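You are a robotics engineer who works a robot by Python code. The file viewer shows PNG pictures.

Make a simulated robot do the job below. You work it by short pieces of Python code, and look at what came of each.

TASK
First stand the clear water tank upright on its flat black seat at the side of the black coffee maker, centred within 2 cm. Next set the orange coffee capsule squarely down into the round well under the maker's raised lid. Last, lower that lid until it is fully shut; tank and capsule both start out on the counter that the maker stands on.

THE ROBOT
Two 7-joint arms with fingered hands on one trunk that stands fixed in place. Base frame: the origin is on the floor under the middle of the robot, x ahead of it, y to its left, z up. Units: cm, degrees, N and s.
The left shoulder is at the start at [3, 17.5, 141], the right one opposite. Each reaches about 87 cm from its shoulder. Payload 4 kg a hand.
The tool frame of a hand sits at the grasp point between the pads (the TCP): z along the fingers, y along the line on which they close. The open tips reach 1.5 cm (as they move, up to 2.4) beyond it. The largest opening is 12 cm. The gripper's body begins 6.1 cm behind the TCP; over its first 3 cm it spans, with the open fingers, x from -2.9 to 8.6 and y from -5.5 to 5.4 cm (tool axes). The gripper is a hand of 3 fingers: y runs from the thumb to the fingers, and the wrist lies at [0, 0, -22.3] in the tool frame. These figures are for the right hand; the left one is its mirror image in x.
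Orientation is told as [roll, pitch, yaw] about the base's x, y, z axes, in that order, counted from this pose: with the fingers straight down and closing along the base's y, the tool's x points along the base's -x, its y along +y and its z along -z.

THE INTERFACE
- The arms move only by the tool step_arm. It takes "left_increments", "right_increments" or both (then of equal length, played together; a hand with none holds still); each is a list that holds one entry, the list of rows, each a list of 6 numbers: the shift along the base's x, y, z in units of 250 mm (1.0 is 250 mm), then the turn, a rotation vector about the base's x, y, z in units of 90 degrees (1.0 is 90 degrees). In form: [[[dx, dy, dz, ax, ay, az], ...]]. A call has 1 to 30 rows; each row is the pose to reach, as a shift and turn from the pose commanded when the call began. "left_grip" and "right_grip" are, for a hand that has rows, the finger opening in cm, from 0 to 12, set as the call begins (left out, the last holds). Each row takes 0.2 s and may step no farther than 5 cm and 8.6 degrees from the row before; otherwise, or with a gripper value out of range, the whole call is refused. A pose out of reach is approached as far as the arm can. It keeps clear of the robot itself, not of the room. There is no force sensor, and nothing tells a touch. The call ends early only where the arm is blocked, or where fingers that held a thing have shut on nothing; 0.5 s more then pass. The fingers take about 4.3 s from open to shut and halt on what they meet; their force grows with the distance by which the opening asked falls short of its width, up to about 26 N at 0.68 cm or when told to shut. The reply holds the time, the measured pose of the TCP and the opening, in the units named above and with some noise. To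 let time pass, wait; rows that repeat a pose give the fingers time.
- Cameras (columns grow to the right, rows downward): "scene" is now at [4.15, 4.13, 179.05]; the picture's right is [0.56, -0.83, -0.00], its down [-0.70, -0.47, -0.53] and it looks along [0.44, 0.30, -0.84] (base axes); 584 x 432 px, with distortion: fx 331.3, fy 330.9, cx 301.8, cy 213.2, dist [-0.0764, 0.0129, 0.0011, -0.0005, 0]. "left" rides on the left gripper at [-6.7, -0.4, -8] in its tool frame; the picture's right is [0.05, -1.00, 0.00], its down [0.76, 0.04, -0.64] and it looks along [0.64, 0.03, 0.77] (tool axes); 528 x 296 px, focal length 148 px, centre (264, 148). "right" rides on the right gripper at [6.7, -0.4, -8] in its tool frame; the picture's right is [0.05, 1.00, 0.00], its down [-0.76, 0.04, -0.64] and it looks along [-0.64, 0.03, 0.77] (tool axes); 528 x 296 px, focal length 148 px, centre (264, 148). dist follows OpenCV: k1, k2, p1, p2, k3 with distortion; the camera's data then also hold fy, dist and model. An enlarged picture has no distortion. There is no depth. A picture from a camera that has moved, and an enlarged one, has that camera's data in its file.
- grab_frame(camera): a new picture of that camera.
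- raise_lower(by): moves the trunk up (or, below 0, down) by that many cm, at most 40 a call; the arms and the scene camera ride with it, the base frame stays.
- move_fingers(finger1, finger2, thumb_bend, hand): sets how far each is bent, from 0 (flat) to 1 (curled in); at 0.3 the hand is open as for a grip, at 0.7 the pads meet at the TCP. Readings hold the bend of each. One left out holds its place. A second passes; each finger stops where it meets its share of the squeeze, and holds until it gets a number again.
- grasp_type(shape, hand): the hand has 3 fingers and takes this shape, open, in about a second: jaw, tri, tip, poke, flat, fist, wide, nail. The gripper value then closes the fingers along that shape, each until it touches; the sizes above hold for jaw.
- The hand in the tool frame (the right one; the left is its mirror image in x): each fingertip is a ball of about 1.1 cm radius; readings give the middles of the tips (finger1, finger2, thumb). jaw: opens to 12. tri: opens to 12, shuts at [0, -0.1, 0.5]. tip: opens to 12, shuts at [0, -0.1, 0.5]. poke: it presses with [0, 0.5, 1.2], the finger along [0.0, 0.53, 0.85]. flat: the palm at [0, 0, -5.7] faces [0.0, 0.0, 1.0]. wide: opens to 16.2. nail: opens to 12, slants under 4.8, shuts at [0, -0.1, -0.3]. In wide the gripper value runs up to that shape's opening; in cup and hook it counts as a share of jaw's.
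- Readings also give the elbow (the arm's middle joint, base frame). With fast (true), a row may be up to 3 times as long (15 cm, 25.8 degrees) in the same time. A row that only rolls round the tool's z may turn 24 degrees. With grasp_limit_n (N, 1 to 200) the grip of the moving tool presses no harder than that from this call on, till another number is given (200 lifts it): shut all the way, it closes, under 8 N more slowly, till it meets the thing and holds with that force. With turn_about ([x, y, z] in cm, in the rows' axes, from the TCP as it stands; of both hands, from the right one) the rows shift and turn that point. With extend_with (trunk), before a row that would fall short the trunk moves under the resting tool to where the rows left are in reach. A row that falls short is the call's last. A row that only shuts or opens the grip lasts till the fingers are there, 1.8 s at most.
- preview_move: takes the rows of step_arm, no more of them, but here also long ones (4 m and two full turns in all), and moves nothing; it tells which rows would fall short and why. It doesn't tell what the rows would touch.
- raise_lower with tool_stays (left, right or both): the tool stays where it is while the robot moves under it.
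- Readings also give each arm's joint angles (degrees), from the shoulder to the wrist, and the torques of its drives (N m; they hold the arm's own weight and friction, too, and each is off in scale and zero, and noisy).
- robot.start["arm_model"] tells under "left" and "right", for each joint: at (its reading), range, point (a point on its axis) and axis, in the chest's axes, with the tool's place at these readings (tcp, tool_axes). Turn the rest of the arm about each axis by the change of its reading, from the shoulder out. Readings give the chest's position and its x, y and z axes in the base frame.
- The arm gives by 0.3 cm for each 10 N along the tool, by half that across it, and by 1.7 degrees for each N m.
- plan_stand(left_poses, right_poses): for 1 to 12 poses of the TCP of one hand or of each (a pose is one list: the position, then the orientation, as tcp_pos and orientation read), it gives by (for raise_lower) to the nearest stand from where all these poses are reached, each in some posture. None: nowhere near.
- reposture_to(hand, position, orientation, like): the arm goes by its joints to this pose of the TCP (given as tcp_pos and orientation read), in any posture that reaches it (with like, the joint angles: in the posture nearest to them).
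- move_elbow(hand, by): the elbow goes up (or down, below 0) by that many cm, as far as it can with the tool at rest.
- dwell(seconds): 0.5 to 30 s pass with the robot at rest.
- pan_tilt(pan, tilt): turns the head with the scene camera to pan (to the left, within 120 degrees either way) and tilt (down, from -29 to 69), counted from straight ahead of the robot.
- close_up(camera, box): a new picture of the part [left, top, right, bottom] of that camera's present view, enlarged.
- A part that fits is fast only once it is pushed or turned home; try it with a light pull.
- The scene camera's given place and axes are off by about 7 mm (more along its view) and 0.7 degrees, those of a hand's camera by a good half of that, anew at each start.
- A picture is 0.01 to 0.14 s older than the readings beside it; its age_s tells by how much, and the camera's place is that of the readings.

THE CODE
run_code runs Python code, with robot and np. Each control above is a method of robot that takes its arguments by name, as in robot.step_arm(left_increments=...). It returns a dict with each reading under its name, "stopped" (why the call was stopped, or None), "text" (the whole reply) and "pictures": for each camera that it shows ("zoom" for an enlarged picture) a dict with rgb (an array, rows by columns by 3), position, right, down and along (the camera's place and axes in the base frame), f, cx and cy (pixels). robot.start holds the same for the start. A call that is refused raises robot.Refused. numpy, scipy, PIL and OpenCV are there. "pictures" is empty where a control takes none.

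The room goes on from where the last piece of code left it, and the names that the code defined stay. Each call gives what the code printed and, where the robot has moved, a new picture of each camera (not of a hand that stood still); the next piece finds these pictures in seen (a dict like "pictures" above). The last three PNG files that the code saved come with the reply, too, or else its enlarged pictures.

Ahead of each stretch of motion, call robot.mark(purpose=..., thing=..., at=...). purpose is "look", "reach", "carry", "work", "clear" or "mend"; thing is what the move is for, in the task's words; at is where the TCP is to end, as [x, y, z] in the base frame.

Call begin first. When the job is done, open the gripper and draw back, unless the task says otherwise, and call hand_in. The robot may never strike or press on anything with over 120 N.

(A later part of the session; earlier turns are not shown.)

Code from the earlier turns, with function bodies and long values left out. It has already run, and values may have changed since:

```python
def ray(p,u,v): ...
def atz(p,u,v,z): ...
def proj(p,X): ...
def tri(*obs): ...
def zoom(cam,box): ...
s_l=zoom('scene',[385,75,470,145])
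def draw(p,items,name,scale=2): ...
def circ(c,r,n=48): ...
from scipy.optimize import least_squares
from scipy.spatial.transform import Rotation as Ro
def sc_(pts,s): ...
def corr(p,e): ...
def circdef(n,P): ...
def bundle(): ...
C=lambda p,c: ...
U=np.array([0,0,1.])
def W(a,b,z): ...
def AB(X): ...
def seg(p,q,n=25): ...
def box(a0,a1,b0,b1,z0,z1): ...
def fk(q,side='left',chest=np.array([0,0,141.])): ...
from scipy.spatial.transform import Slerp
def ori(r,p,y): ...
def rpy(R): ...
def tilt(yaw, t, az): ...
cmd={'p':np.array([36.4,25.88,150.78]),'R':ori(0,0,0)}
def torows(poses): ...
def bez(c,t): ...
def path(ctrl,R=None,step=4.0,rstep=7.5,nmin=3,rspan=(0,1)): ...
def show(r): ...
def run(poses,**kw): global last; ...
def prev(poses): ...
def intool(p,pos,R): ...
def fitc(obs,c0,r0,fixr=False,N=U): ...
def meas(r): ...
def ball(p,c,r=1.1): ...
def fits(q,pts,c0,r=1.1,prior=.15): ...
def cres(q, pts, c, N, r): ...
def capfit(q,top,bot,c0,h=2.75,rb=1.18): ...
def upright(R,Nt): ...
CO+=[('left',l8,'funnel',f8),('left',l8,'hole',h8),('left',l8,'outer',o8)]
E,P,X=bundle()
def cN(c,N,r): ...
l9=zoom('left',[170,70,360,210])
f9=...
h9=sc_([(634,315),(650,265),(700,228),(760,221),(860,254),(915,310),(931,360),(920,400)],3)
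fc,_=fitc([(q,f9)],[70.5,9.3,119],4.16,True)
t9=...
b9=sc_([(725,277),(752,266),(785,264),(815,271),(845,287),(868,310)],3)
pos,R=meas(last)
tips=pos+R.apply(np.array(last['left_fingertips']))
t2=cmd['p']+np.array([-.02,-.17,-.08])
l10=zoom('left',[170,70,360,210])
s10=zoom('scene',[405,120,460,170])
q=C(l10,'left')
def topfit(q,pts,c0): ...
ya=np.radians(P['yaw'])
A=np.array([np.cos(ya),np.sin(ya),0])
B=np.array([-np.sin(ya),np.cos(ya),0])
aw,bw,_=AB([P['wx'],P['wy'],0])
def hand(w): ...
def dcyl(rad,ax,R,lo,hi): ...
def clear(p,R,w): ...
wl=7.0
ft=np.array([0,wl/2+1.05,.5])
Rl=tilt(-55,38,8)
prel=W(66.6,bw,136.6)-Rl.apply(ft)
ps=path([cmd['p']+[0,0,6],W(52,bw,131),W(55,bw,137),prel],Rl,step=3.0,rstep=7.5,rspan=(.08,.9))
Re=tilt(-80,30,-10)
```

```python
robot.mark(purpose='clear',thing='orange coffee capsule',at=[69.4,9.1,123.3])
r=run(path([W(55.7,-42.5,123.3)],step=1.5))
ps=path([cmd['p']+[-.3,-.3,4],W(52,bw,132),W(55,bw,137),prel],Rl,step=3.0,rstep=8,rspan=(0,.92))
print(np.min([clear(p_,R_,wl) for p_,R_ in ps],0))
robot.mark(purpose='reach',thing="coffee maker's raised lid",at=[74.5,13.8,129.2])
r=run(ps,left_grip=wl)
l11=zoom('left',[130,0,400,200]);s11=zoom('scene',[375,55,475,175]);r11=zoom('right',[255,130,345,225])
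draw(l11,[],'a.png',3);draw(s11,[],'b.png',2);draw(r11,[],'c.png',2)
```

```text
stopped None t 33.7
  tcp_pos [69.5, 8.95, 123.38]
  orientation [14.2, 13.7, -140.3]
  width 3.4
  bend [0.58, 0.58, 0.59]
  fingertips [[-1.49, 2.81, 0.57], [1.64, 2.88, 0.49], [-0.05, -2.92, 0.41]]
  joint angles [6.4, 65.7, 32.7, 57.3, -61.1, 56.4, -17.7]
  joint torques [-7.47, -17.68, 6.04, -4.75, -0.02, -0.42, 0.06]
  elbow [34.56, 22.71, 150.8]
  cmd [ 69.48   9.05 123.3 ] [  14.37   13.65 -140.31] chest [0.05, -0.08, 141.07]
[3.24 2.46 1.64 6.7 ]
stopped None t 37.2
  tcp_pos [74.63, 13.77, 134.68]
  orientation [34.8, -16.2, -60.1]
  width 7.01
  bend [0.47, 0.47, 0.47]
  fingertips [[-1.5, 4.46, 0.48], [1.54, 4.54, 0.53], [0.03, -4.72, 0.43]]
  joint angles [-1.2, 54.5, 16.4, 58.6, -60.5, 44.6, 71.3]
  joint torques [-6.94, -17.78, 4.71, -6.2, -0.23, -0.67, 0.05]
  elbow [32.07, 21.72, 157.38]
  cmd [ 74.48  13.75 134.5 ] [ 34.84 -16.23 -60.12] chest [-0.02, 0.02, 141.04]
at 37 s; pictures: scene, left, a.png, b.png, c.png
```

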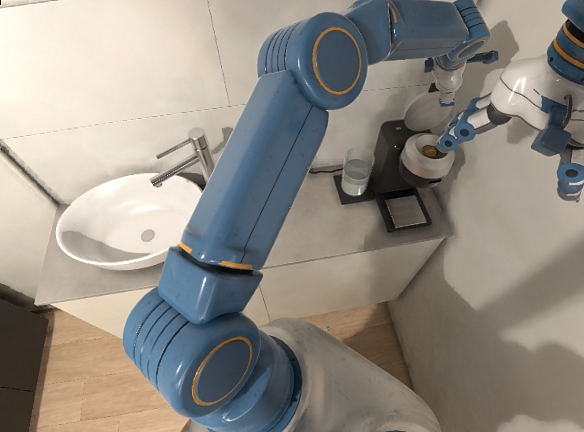

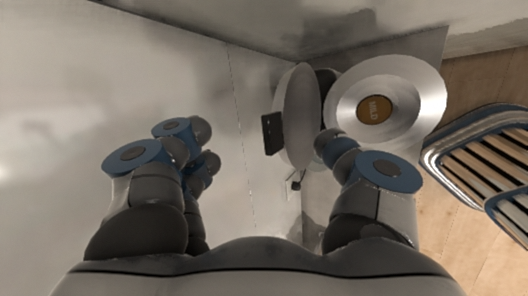

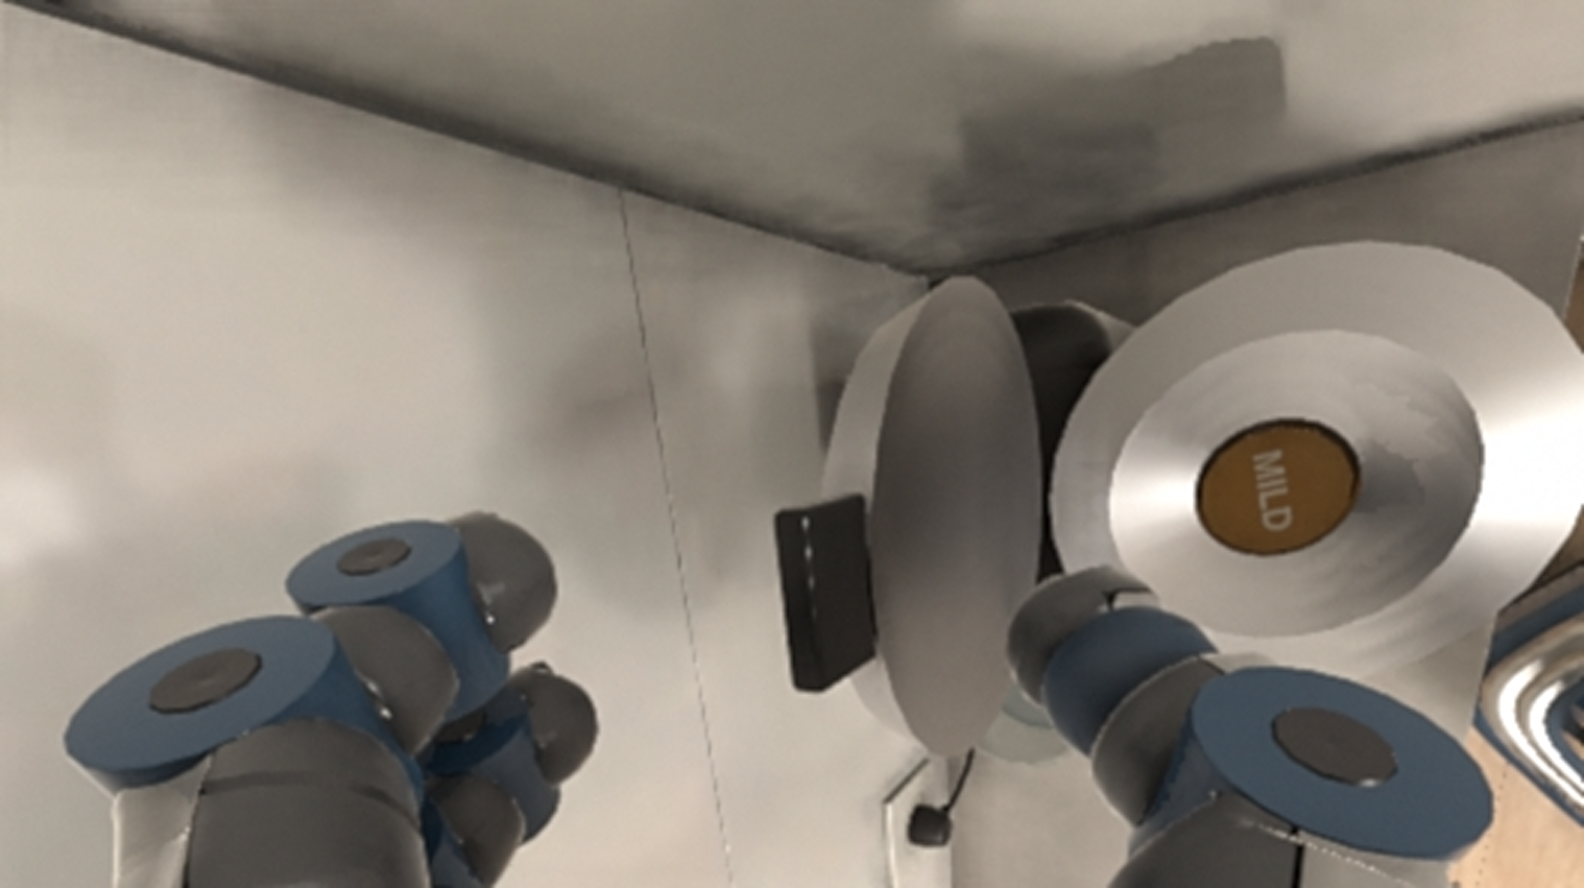

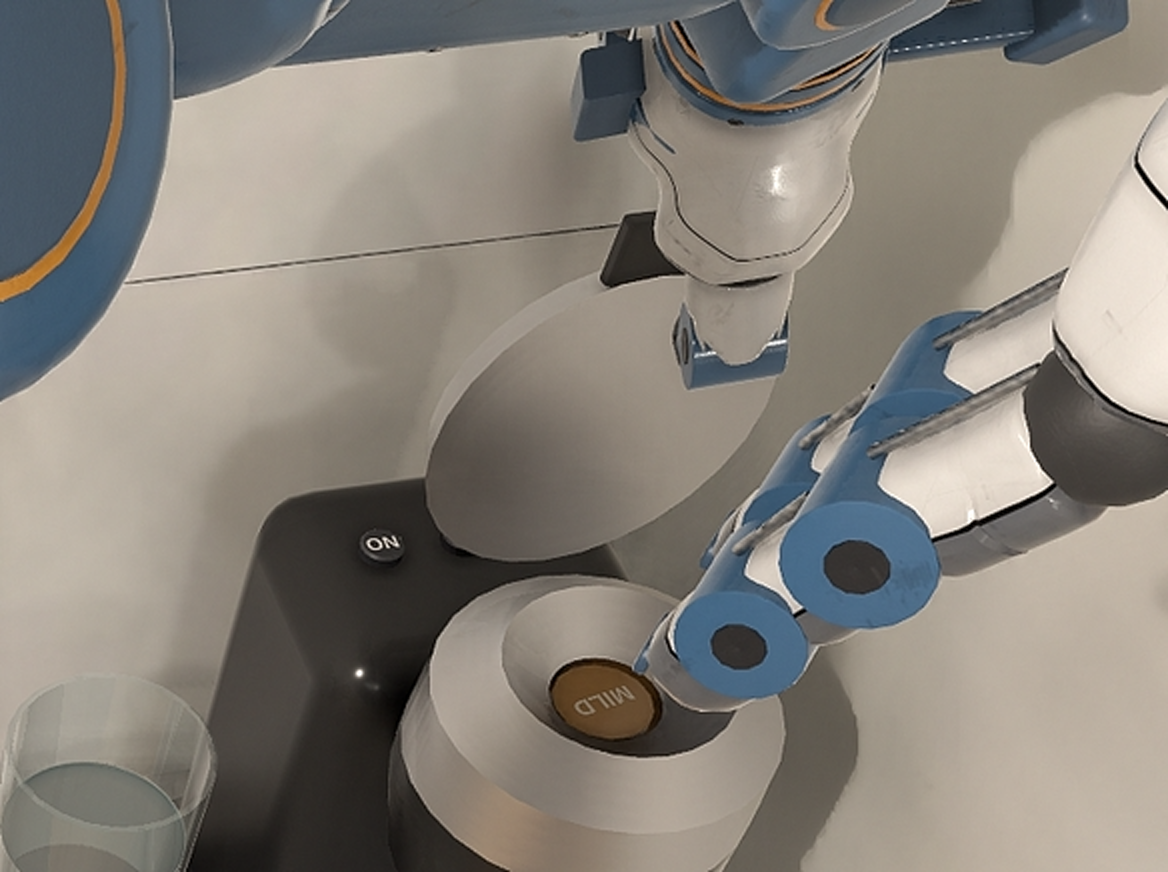

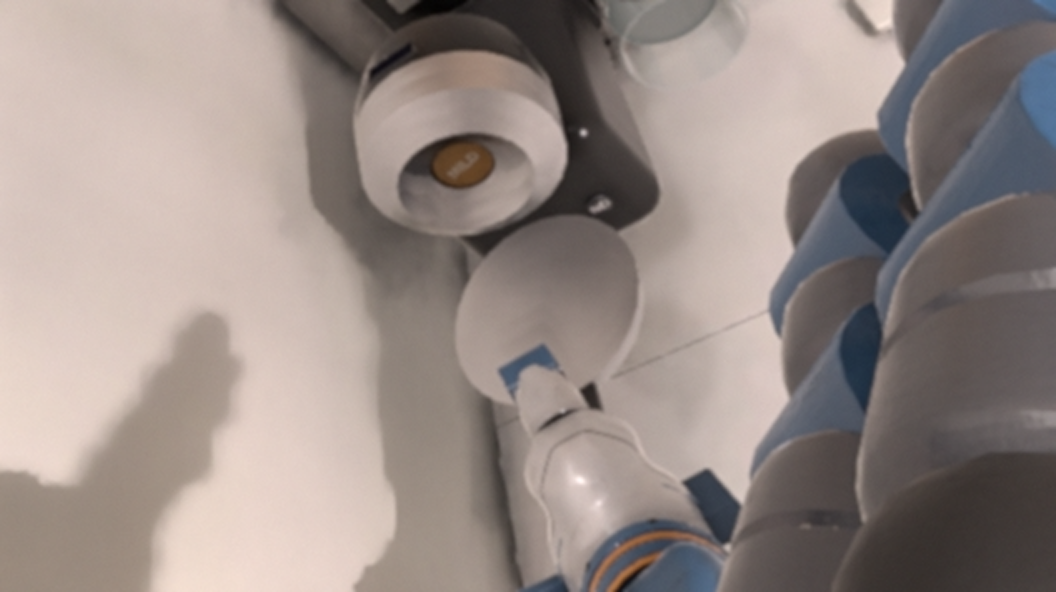

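```python
q=C(l11,'left');qs=C(s_l,'scene')
def L(u,v):return (q,*sc_([(u,v)],3)[0])
for n,a_,b_ in (('top R',L(806,511),(qs,405,50)),('top L',L(818,690),(qs,322,57)),('base R',L(863,494),(qs,385,105)),('base L',L(876,652),(qs,301,115))):
    x,e=tri(a_,b_);print(n,AB(x),e)
def atb(q,u,v,b):
    o,d=ray(q,u,v);return AB(o+d*(b-o@B)/(d@B))
print('tab back',AB(atz(*L(776,514),133)),AB(atz(*L(795,688),133)))
lp=sc_([(960,277),(920,315),(890,390),(875,490),(878,640),(905,715),(945,757),(990,725),(1035,570),(1040,470),(1025,360),(995,298)],3)
print('lid',AB(fitc([(q,lp),(qs,CO[8][3])],[75.2,13.8,124.7],6.25,N=A)[0][:3]))
for rad in (5.0,5.5,6.0):
    o_=[]
    for u,v in ((868,343),(838,405),(822,480),(858,700)):
        o,d=ray(*L(u,v));o=AB(o)-[0,bw,124.7];d=AB(d);t=np.roots([d[1]**2+d[2]**2,2*(o[1]*d[1]+o[2]*d[2]),o[1]**2+o[2]**2-rad**2]);o_.append(round(float(o[0]+d[0]*t.real.min()),2))
    print(rad,o_)
```

```text
top R [ 63.43 -44.95 132.91] [0.19, 0.19]
top L [ 63.53 -41.57 132.96] [0.17, 0.17]
base R [ 63.43 -45.01 130.58] [0.06, 0.06]
base L [ 63.47 -41.58 130.49] [0.09, 0.09]
tab back [ 63.81 -45.02 133.  ] [ 63.84 -41.67 133.  ]
lid [ 63.08 -43.15 124.8 ]
5.0 [65.75, 65.3, 65.17, 65.8]
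5.5 [65.11, 64.86, 64.83, 64.83]
6.0 [64.35, 64.46, 64.5, 64.3]
at 37 s; pictures: none, as the robot has not moved
```

```python
ah,zh=63.15,118.05
Re=tilt(-65,28,-8);sl=Slerp([0,1],Ro.concatenate([Rl,Re]));off=np.array([.12,0,.15])
def lidpose(th,r=13.95,n=2.2):
    s=float(np.clip((90-th)/90,0,1));R=sl(s);t=np.radians(th)
    return W(ah-r*np.cos(t)+n*np.sin(t),-43.25-.7*s,zh+r*np.sin(t)+n*np.cos(t))-R.apply(ft)-off,R
ps=[(W(a_,-43.2,z_)-Rl.apply(ft)-off,Rl) for a_,z_ in ((66.7,136.2),(66.65,135.1),(66.5,133.8),(66.15,132.7),(65.65,132.1))]+[lidpose(t) for t in (89,85.5,81,76,71,66.5,63.5,62)]
print([AB(p_) for p_,_ in ps[:7]])
robot.mark(purpose='work',thing="coffee maker's lid",at=[round(float(v),1) for v in lidpose(0)[0]])
r=run(ps)
l12=zoom('left',[130,0,400,200]);s12=zoom('scene',[375,55,475,175])
draw(l12,[],'a.png',2);draw(s12,[],'b.png',2)
```

```text
[array([ 62.57, -42.67, 133.95]), array([ 62.52, -42.67, 132.85]), array([ 62.37, -42.67, 131.55]), array([ 62.02, -42.67, 130.45]), array([ 61.52, -42.67, 129.85]), array([ 60.98, -42.72, 129.79]), array([ 60.11, -42.71, 129.91])]
stopped None t 40.1
  tcp_pos [68.63, 8.13, 129.39]
  orientation [31.8, -15.6, -62.8]
  width 7.02
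  bend [0.47, 0.47, 0.47]
  fingertips [[-1.5, 4.46, 0.48], [1.54, 4.54, 0.53], [0.03, -4.72, 0.43]]
  joint angles [-5.0, 50.3, 12.9, 78.1, -67.4, 37.4, 86.9]
  joint torques [-6.3, -16.55, 5.21, -6.17, -0.24, -0.37, 0.04]
  elbow [30.45, 20.8, 159.46]
  cmd [ 68.62   7.99 129.37] [ 31.5  -15.63 -62.6 ] chest [0.07, -0.03, 141.1]
at 40 s; pictures: scene, left, a.png, b.png
```

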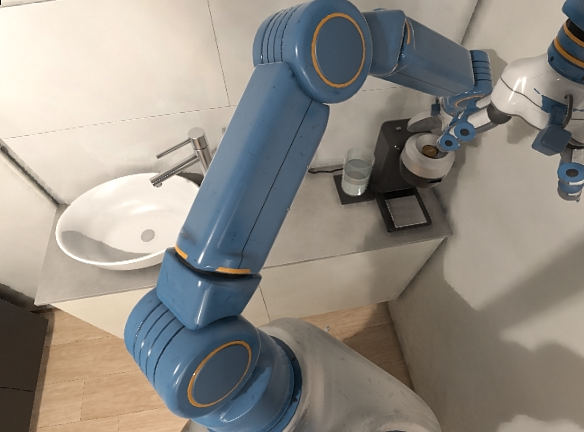

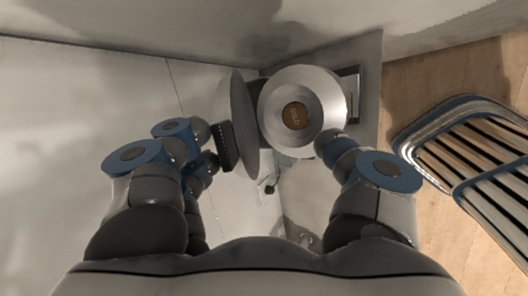

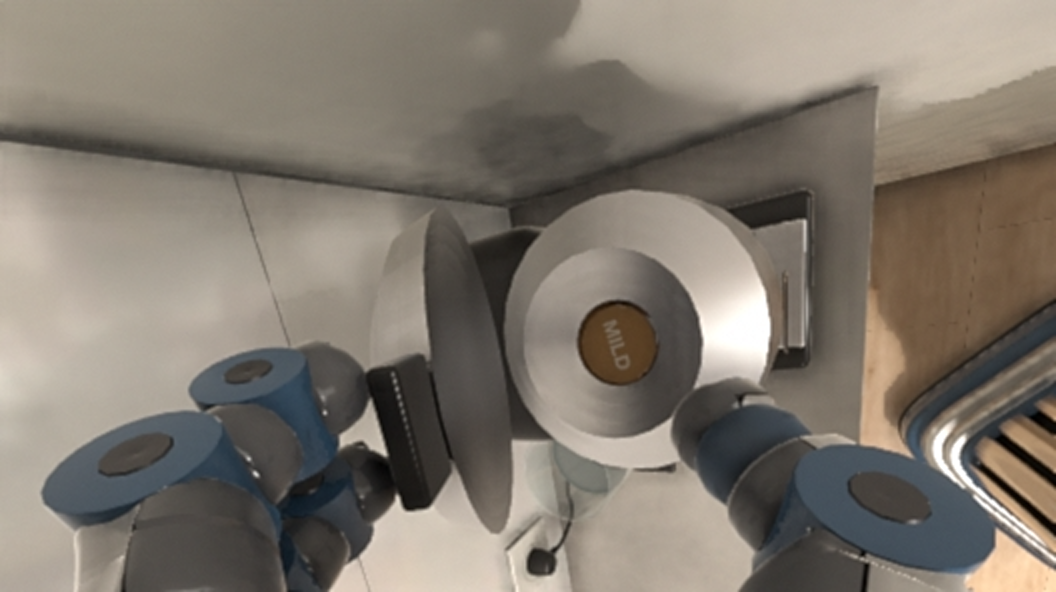

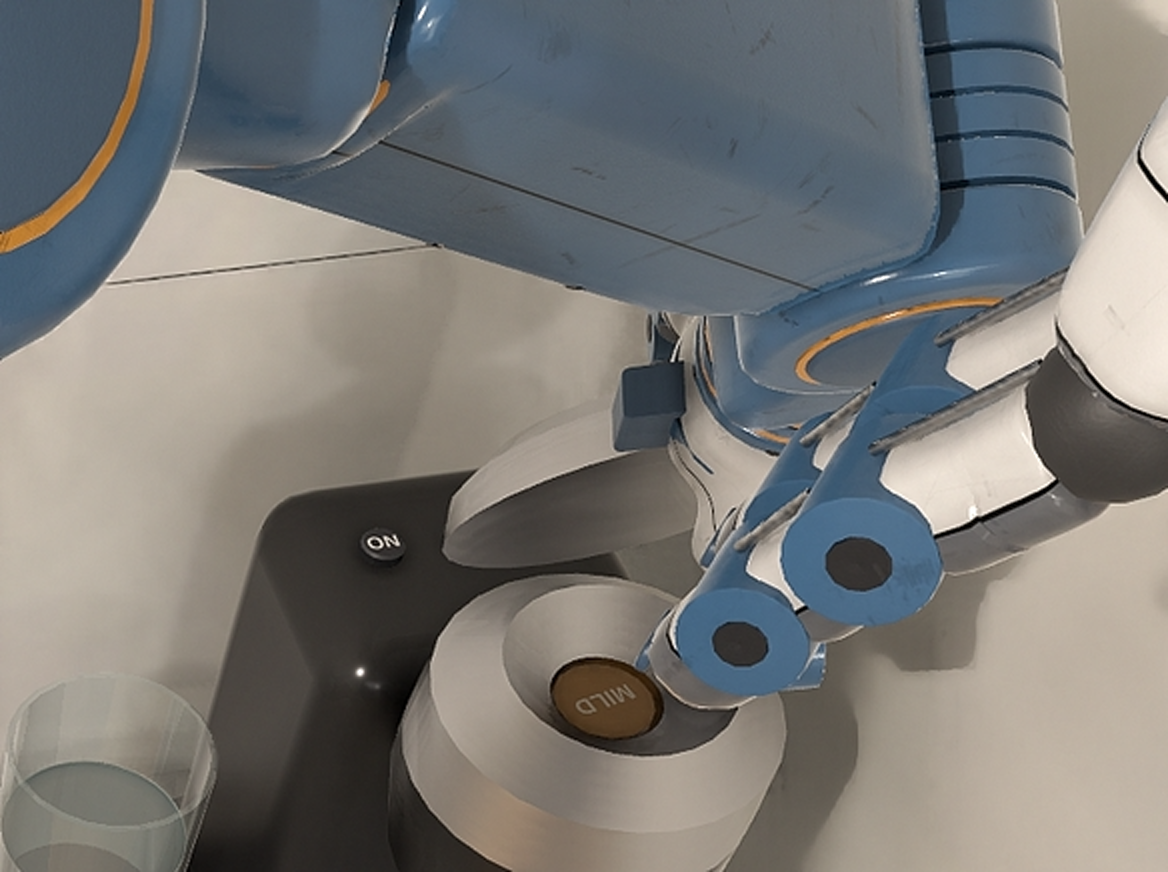

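```python
q=C(l12,'left')
for n,(u,v),b_ in (('top R',(392,369),-44.95),('top L',(427,507),-41.6),('base R',(424,355),-45.0),('base L',(452,470),-41.6)):
    x=atb(q,*sc_([(u,v)],2)[0],b_);print(n,x,'r',np.hypot(x[0]-ah,x[2]-zh).round(2),'ang',np.degrees(np.arctan2(x[2]-zh,ah-x[0])).round(1))
lp=sc_([(440,208),(428,235),(424,290),(430,350),(460,482),(480,520),(497,532),(510,505),(511,430),(500,345),(482,280),(460,230)],2)
sp=sc_([(443,540),(455,560),(500,569),(570,560),(640,543),(460,520),(520,485),(600,458)],2)
def res(x):
    t=np.radians(x[3]);N=A*np.sin(t)+U*np.cos(t);return np.r_[cres(q,lp,x[:3],N,6.25),cres(C(s12,'scene'),sp,x[:3],N,6.25)]
s=least_squares(res,np.r_[W(60,bw,124),62]);print(AB(s.x[:3]),s.x[3],np.sqrt(np.mean(s.fun**2)))
pos,R=meas(last);print('tips',AB(pos+R.apply(np.array(last['left_fingertips']))))
def segd(p,a,b):t=np.clip((p-a)@(b-a)/((b-a)@(b-a)),0,1);return np.linalg.norm(p-a-t*(b-a))
def ik(p,R,q0):
    def res(q):
        x,M,_=fk(q);return np.r_[x-p,Ro.from_matrix(M@R.as_matrix().T).as_rotvec()*30,(q-q0)*.002]
    return least_squares(res,q0).x
rt=np.array([[39.2,5.1,151.2],[36.2,5.1,151.2],[39.2,4.6,155],[36.2,4.6,155]])
for Re_ in (tilt(-65,28,-8),tilt(-70,28,-25),tilt(-70,20,-25)):
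    sl=Slerp([0,1],Ro.concatenate([Rl,Re_]));q_=np.array(last['left_joint angles'],float);o=[]
    for th in (62,50,40,30,20,10,0):
        q_=ik(*lidpose(th),q_);pts=fk(q_)[2];o.append(min(min(segd(p,pts[4],pts[5]),segd(p,pts[3],pts[4])) for p in rt))
    print(np.array(o),pts[3],pts[5])
```

```text
top R [ 55.87 -44.95 131.5 ] r 15.29 ang 61.6
top L [ 56.2  -41.6  131.27] r 14.93 ang 62.3
base R [ 56.4  -45.   130.01] r 13.74 ang 60.6
base L [ 57.22 -41.6  129.21] r 12.63 ang 62.0
[ 60.15 -43.1  123.71] 61.74329560933283 1.692666513976335
tips [[ 58.03 -44.66 131.66]
 [ 59.   -41.9  130.85]
 [ 50.62 -42.12 126.63]]
[11.13  9.66  8.54  7.65  7.1   7.01  7.39] [ 32.29  18.31 157.14] [ 51.5    2.95 138.4 ]
[11.95 10.81 10.01  9.49  9.39  9.81 10.78] [ 32.35  22.12 156.37] [ 52.14   6.25 138.68]
[12.16 11.16 10.45  9.98  9.88 10.23 11.08] [ 33.1   21.94 154.89] [ 54.6    5.1  140.39]
at 40 s; pictures: none, as the robot has not moved
```

```python
Rnow=cmd['R'];Re=tilt(-65,21,-28);sl2=Slerp([0,1],Ro.concatenate([Rnow,Re]))
sl=lambda s:sl2(float(np.clip((s*90-28)/42,0,1)))
ps=[lidpose(t,r=13.85) for t in (60.5,57,52,46,40,34,28,22,16.5,11.5,7.5,4.5,2.3,.8,0)]
r=run(ps)
l13=zoom('left',[100,40,370,220]);s13=zoom('scene',[390,110,470,190]);r13=zoom('right',[262,125,332,190])
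draw(l13,[],'a.png',3);draw(s13,[],'b.png',2);draw(r13,[],'c.png',2)
```

```text
stopped None t 43.4
  tcp_pos [61.8, 1.51, 119.77]
  orientation [13.1, -16.8, -66.9]
  width 7.02
  bend [0.47, 0.47, 0.47]
  fingertips [[-1.5, 4.46, 0.48], [1.54, 4.54, 0.53], [0.03, -4.72, 0.43]]
  joint angles [1.4, 58.0, 22.0, 82.1, -56.5, 37.2, 74.6]
  joint torques [-7.16, -17.04, 5.71, -4.29, -0.04, -0.56, 0.12]
  elbow [33.05, 21.77, 155.27]
  cmd [ 61.71   1.59 119.59] [ 13.01 -16.63 -66.91] chest [0.06, -0.05, 141.06]
at 43 s; pictures: scene, left, a.png, b.png, c.png
```

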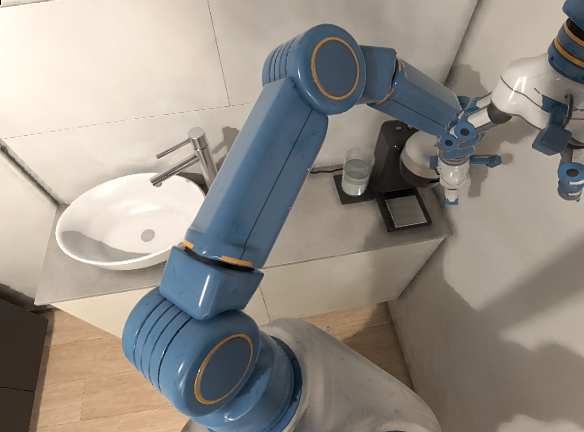

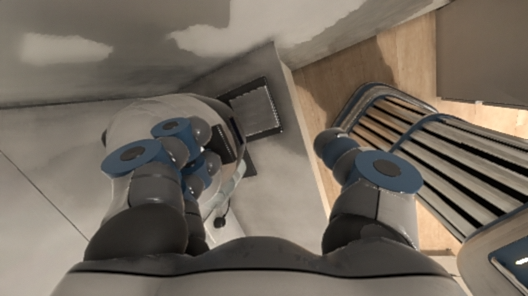

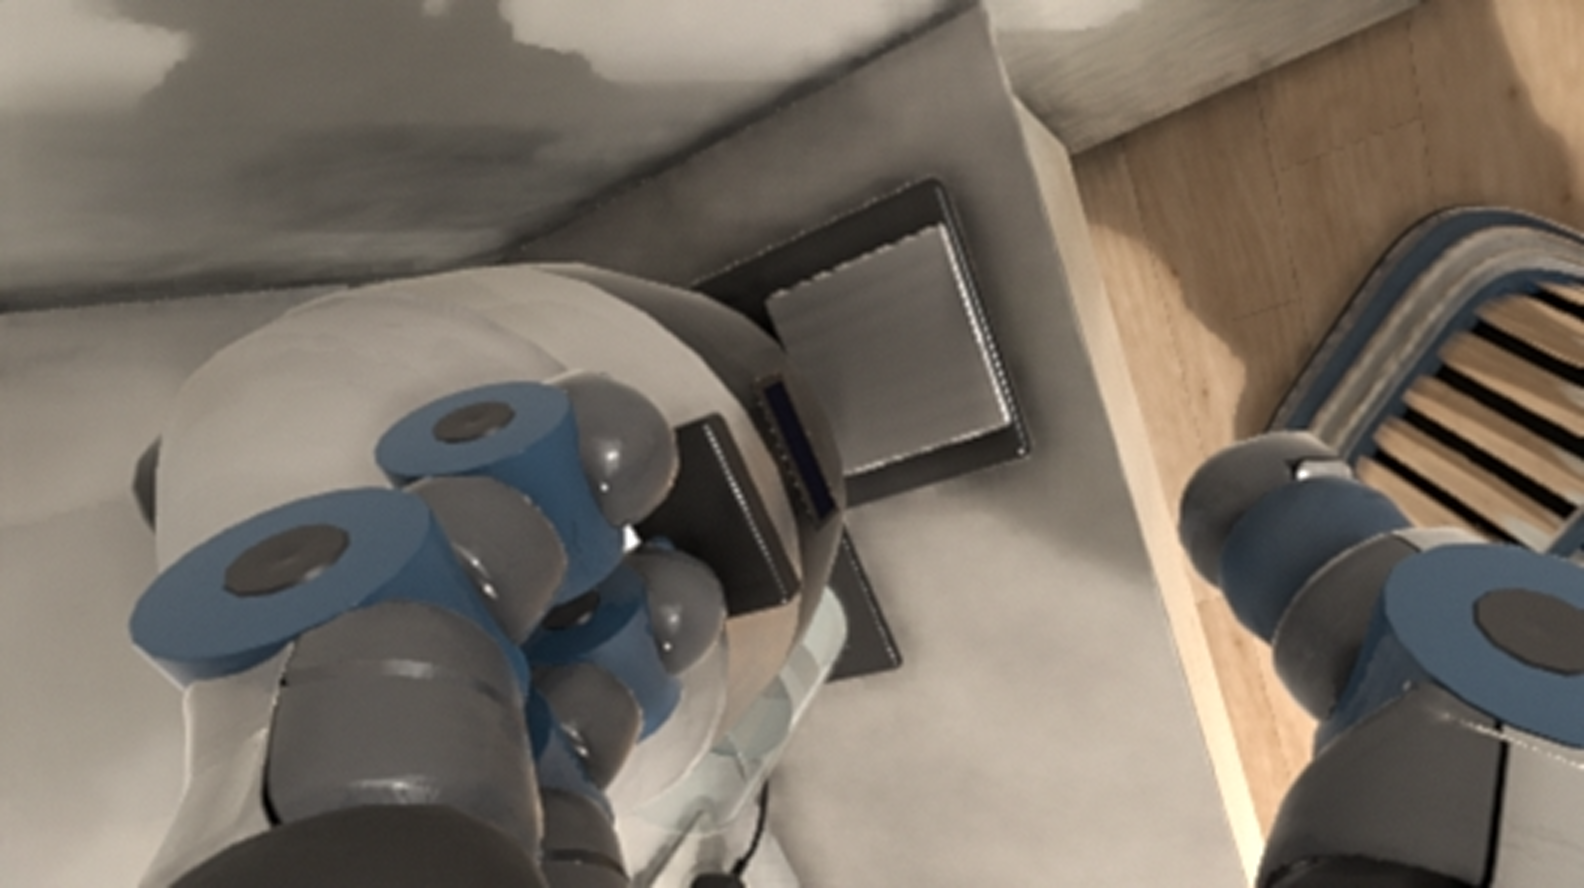

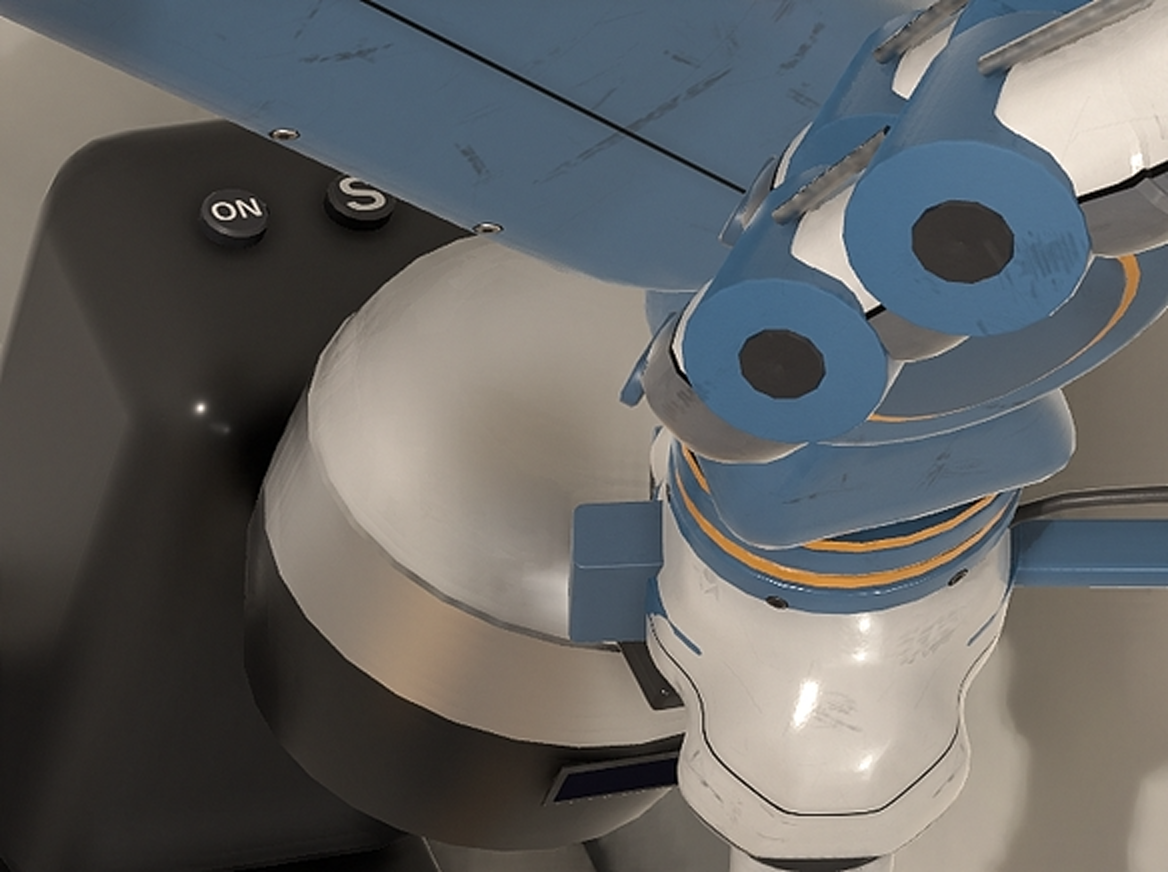

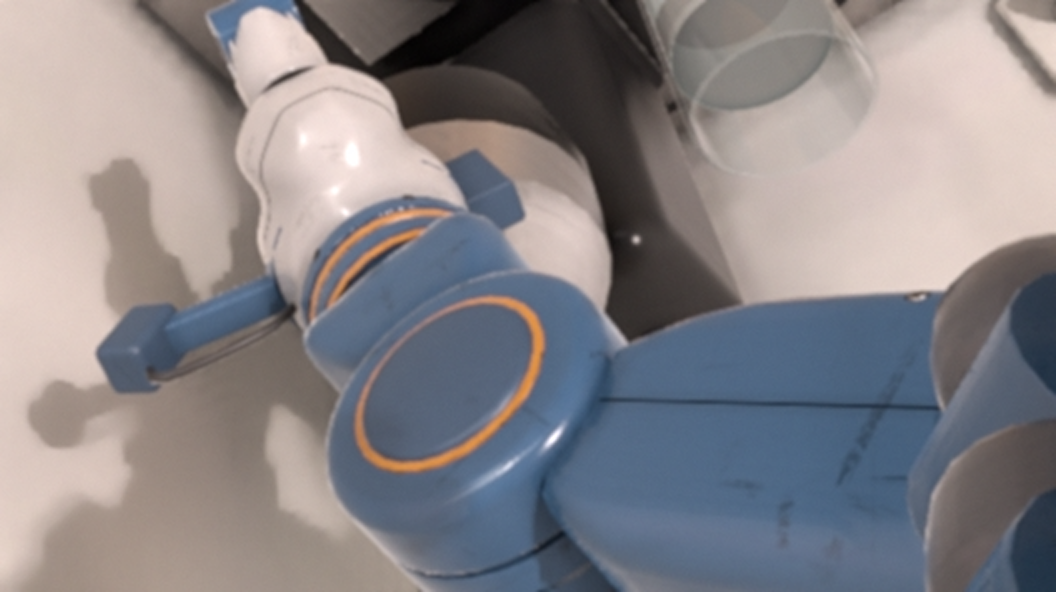

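```python
p0=cmd['p'].copy()
robot.mark(purpose='work',thing="coffee maker's lid",at=[61.7,1.6,118.9])
r=run([(p0+[0,0,-d],cmd['R']) for d in (.25,.5,.7)])
l14=zoom('left',[100,40,370,220]);s14=zoom('scene',[390,110,470,190])
draw(l14,[],'a.png',3);draw(s14,[],'b.png',2)
```

```text
stopped None t 44.2
  tcp_pos [61.7, 1.54, 119.55]
  orientation [14.1, -16.5, -67.1]
  width 7.02
  bend [0.47, 0.46, 0.47]
  fingertips [[-1.5, 4.46, 0.48], [1.54, 4.55, 0.4], [0.03, -4.72, 0.43]]
  joint angles [0.7, 58.0, 20.9, 82.5, -57.6, 36.1, 76.0]
  joint torques [-5.12, -12.14, 4.15, -2.89, 0.3, -0.35, 0.19]
  elbow [32.95, 22.01, 155.17]
  cmd [ 61.71   1.59 118.89] [ 13.01 -16.63 -66.91] chest [-0.09, -0.01, 141.01]
at 44 s; pictures: scene, a.png, b.png
```

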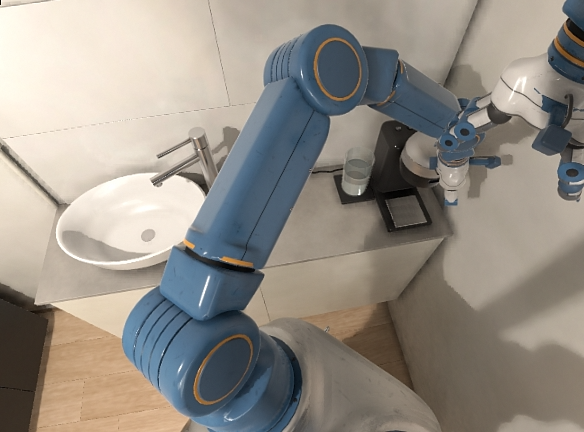

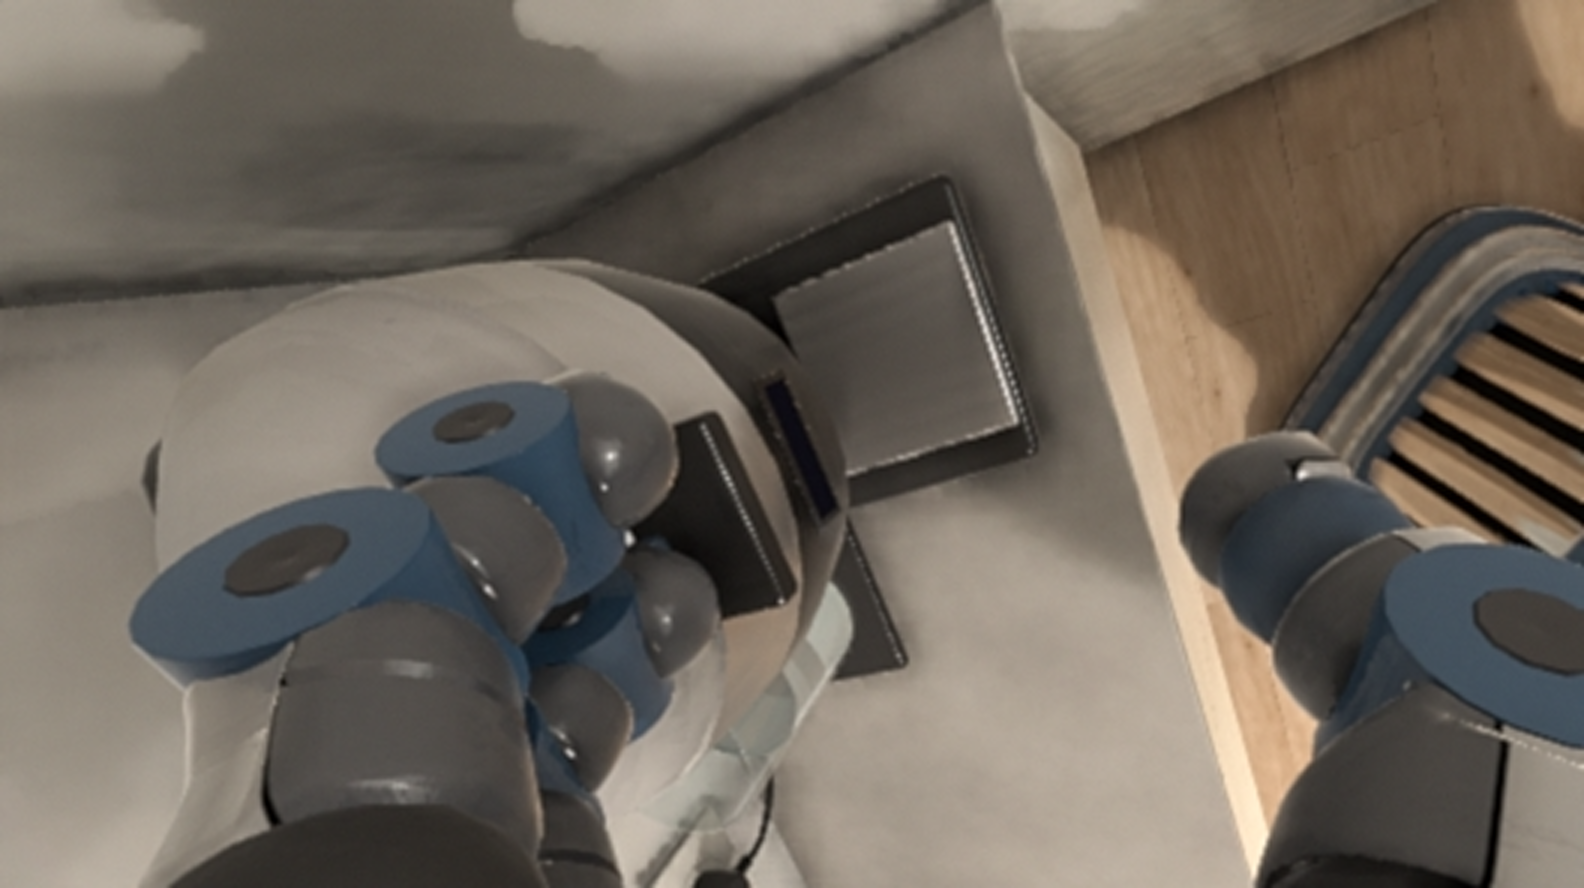

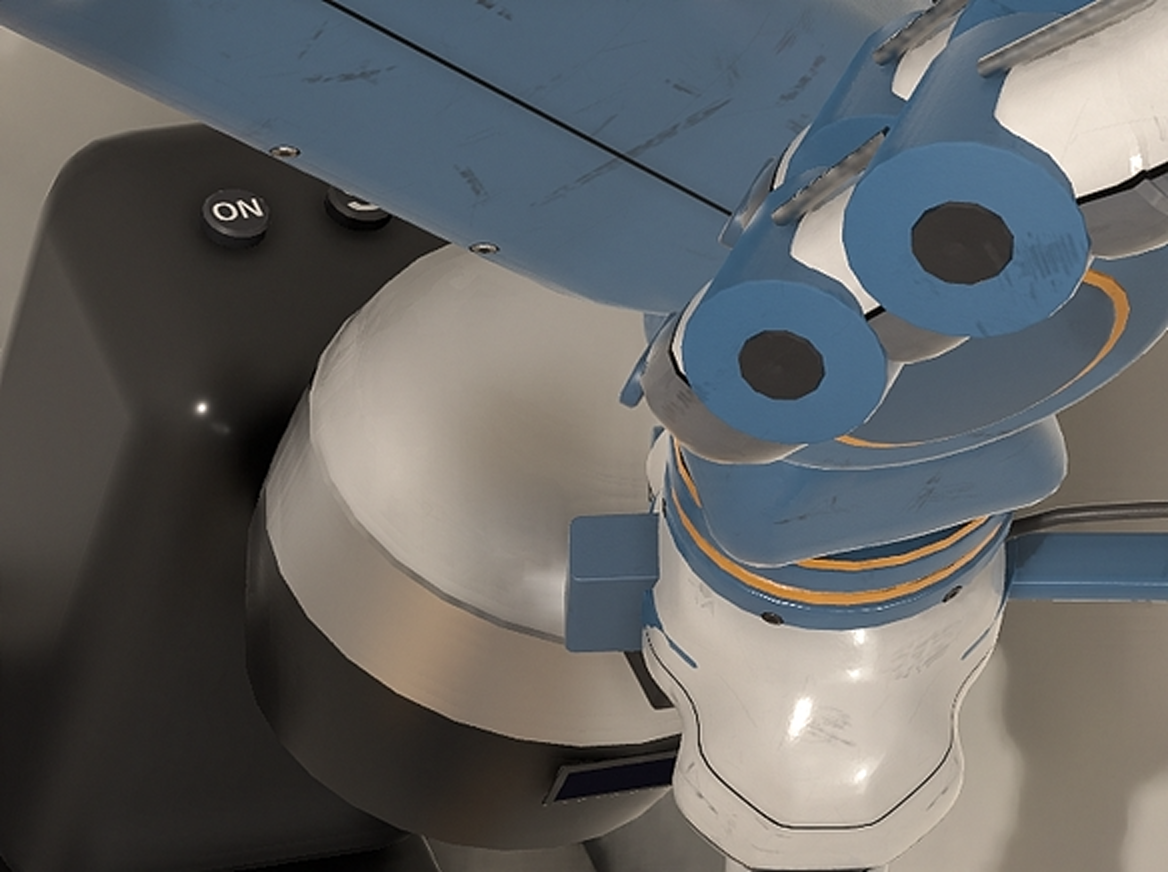

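```python
q=C(l14,'left')
for (u,v),b_ in (((703,423),-44.95),((780,603),-41.6)):print(atb(q,*sc_([(u,v)],3)[0],b_))
robot.mark(purpose='clear',thing="coffee maker's lid",at=[49,21,134])
ps=path([cmd['p']+[-.5,0,8],[57,10,132],[49,21,134]],tilt(-50,12,-10),step=3.8)
r=run(ps[1:],left_grip=12)
s15=zoom('scene',[390,110,470,190]);s16=zoom('scene',[315,130,415,220]);r15=zoom('right',[255,95,345,185])
draw(s15,[],'a.png',2);draw(s16,[],'b.png',2);draw(r15,[],'c.png',3)
```

```text
[ 48.56 -44.95 118.47]
[ 48.58 -41.6  118.65]
stopped None t 46.8
  tcp_pos [49.05, 20.94, 134.3]
  orientation [7.9, -9.3, -50.9]
  width 11.92
  bend [0.3, 0.3, 0.3]
  fingertips [[-1.47, 7.14, 0.49], [1.52, 7.11, 0.41], [0.01, -7.21, 0.28]]
  joint angles [20.3, 20.8, 26.9, 106.1, -37.0, 49.9, 64.9]
  joint torques [-4.46, -11.01, 4.66, -5.76, 0.02, -0.28, 0.05]
  elbow [17.64, 31.01, 168.11]
  cmd [ 49.  21. 134.] [  7.78  -9.16 -50.62] chest [-0.0, -0.06, 140.88]
at 47 s; pictures: scene, left, a.png, b.png, c.png
```

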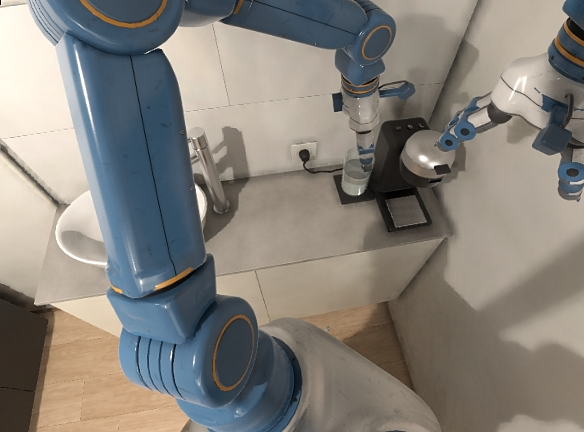

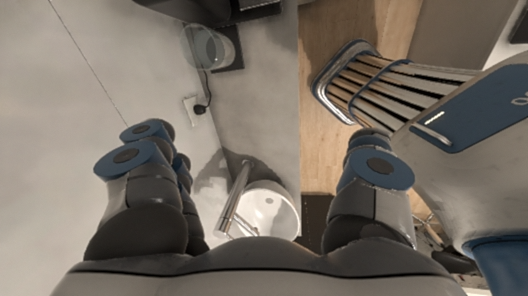

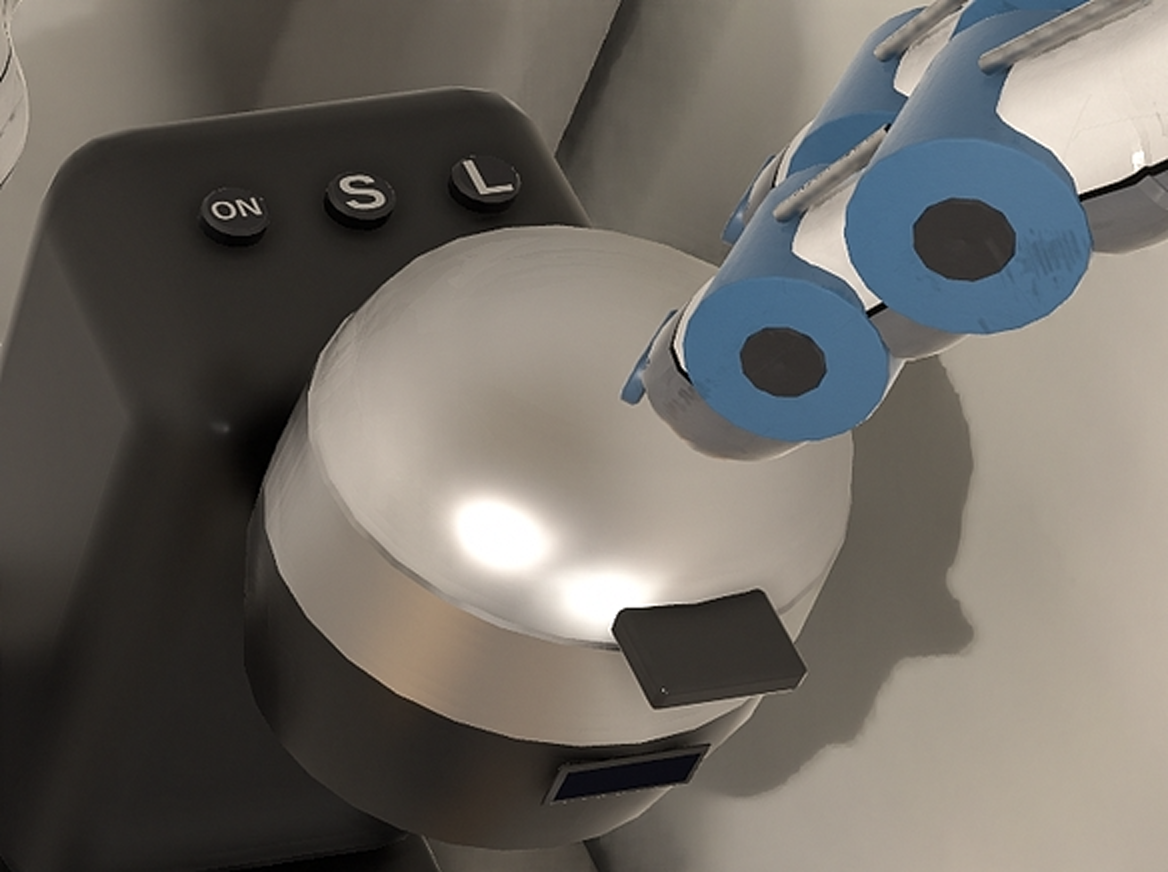

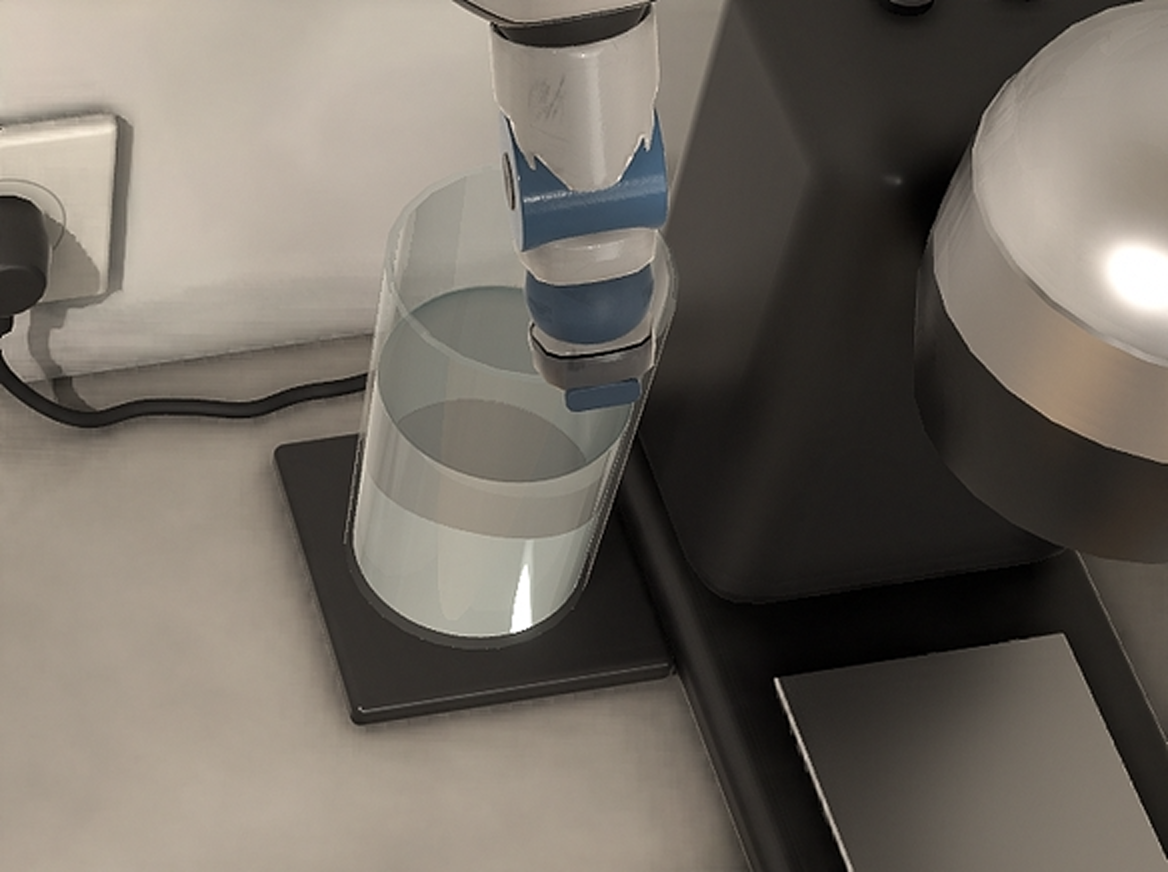

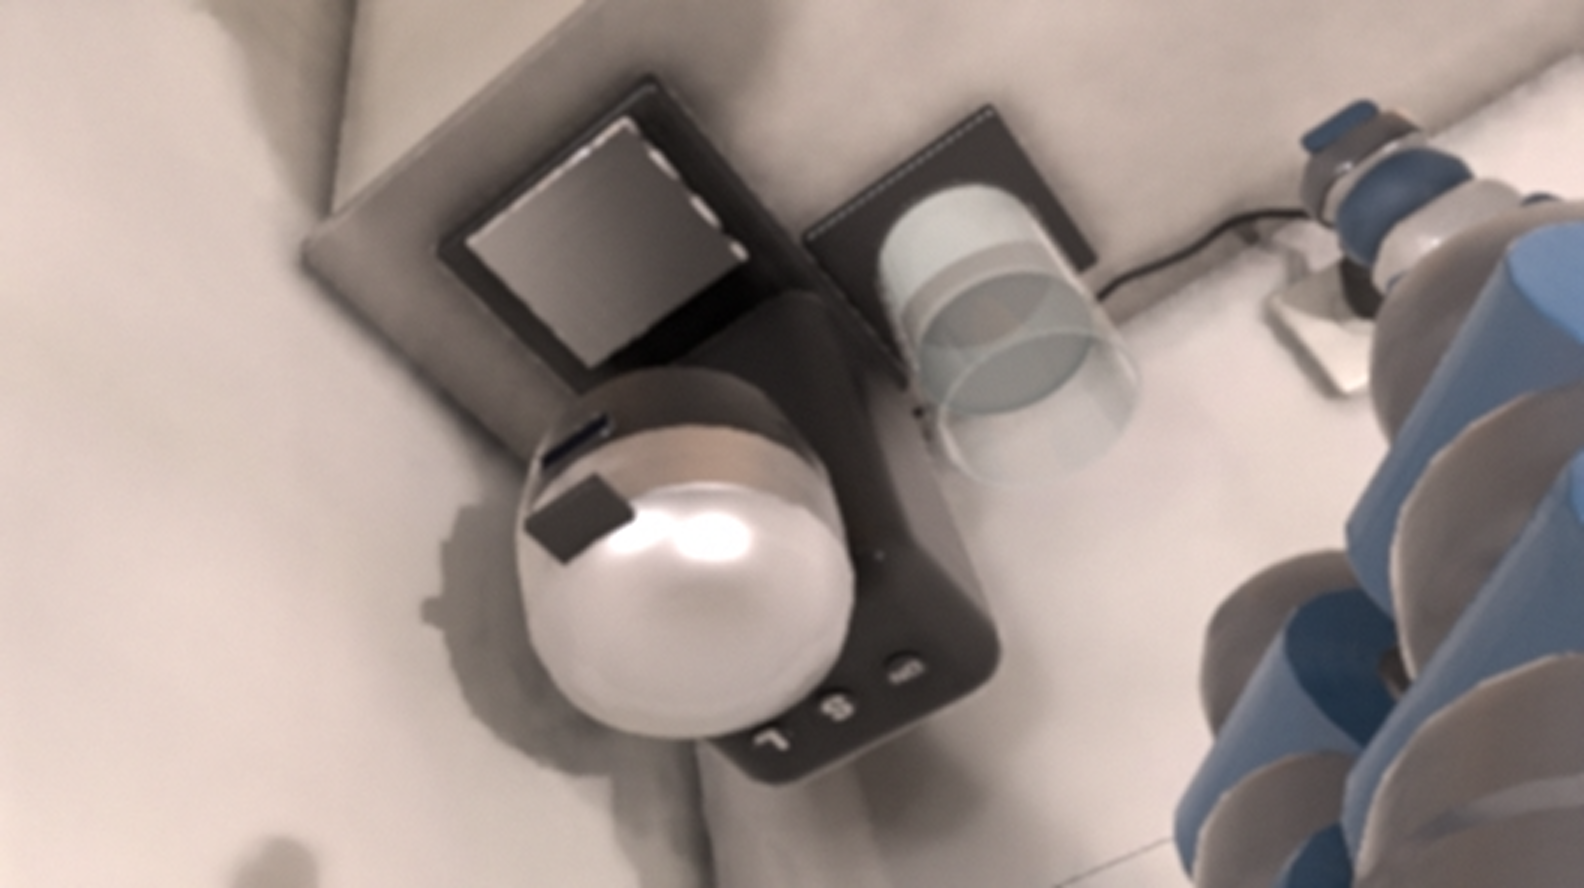

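```python
q=C(s16,'scene');zs=90.5
mid=(atz(q,137,223,zs)+atz(q,337,332,zs))/2
H=np.array([atz(q,u,v,zs) for u,v in sc_([(345,545),(362,595),(410,633),(480,648),(545,632),(587,590)],2)])
s=least_squares(lambda c:np.linalg.norm(H[:,:2]-c,axis=1)-4.5,mid[:2]);print(mid,s.x,'offset',np.linalg.norm(s.x-mid[:2]),s.fun)
```

```text
[69.27 26.6  90.5 ] [69.65 26.85] offset 0.44801240561764943 [-0.13  0.03  0.05  0.01 -0.04 -0.07]
at 47 s; pictures: none, as the robot has not moved
```

Request:
hand_in()

```text
Handed in.
```

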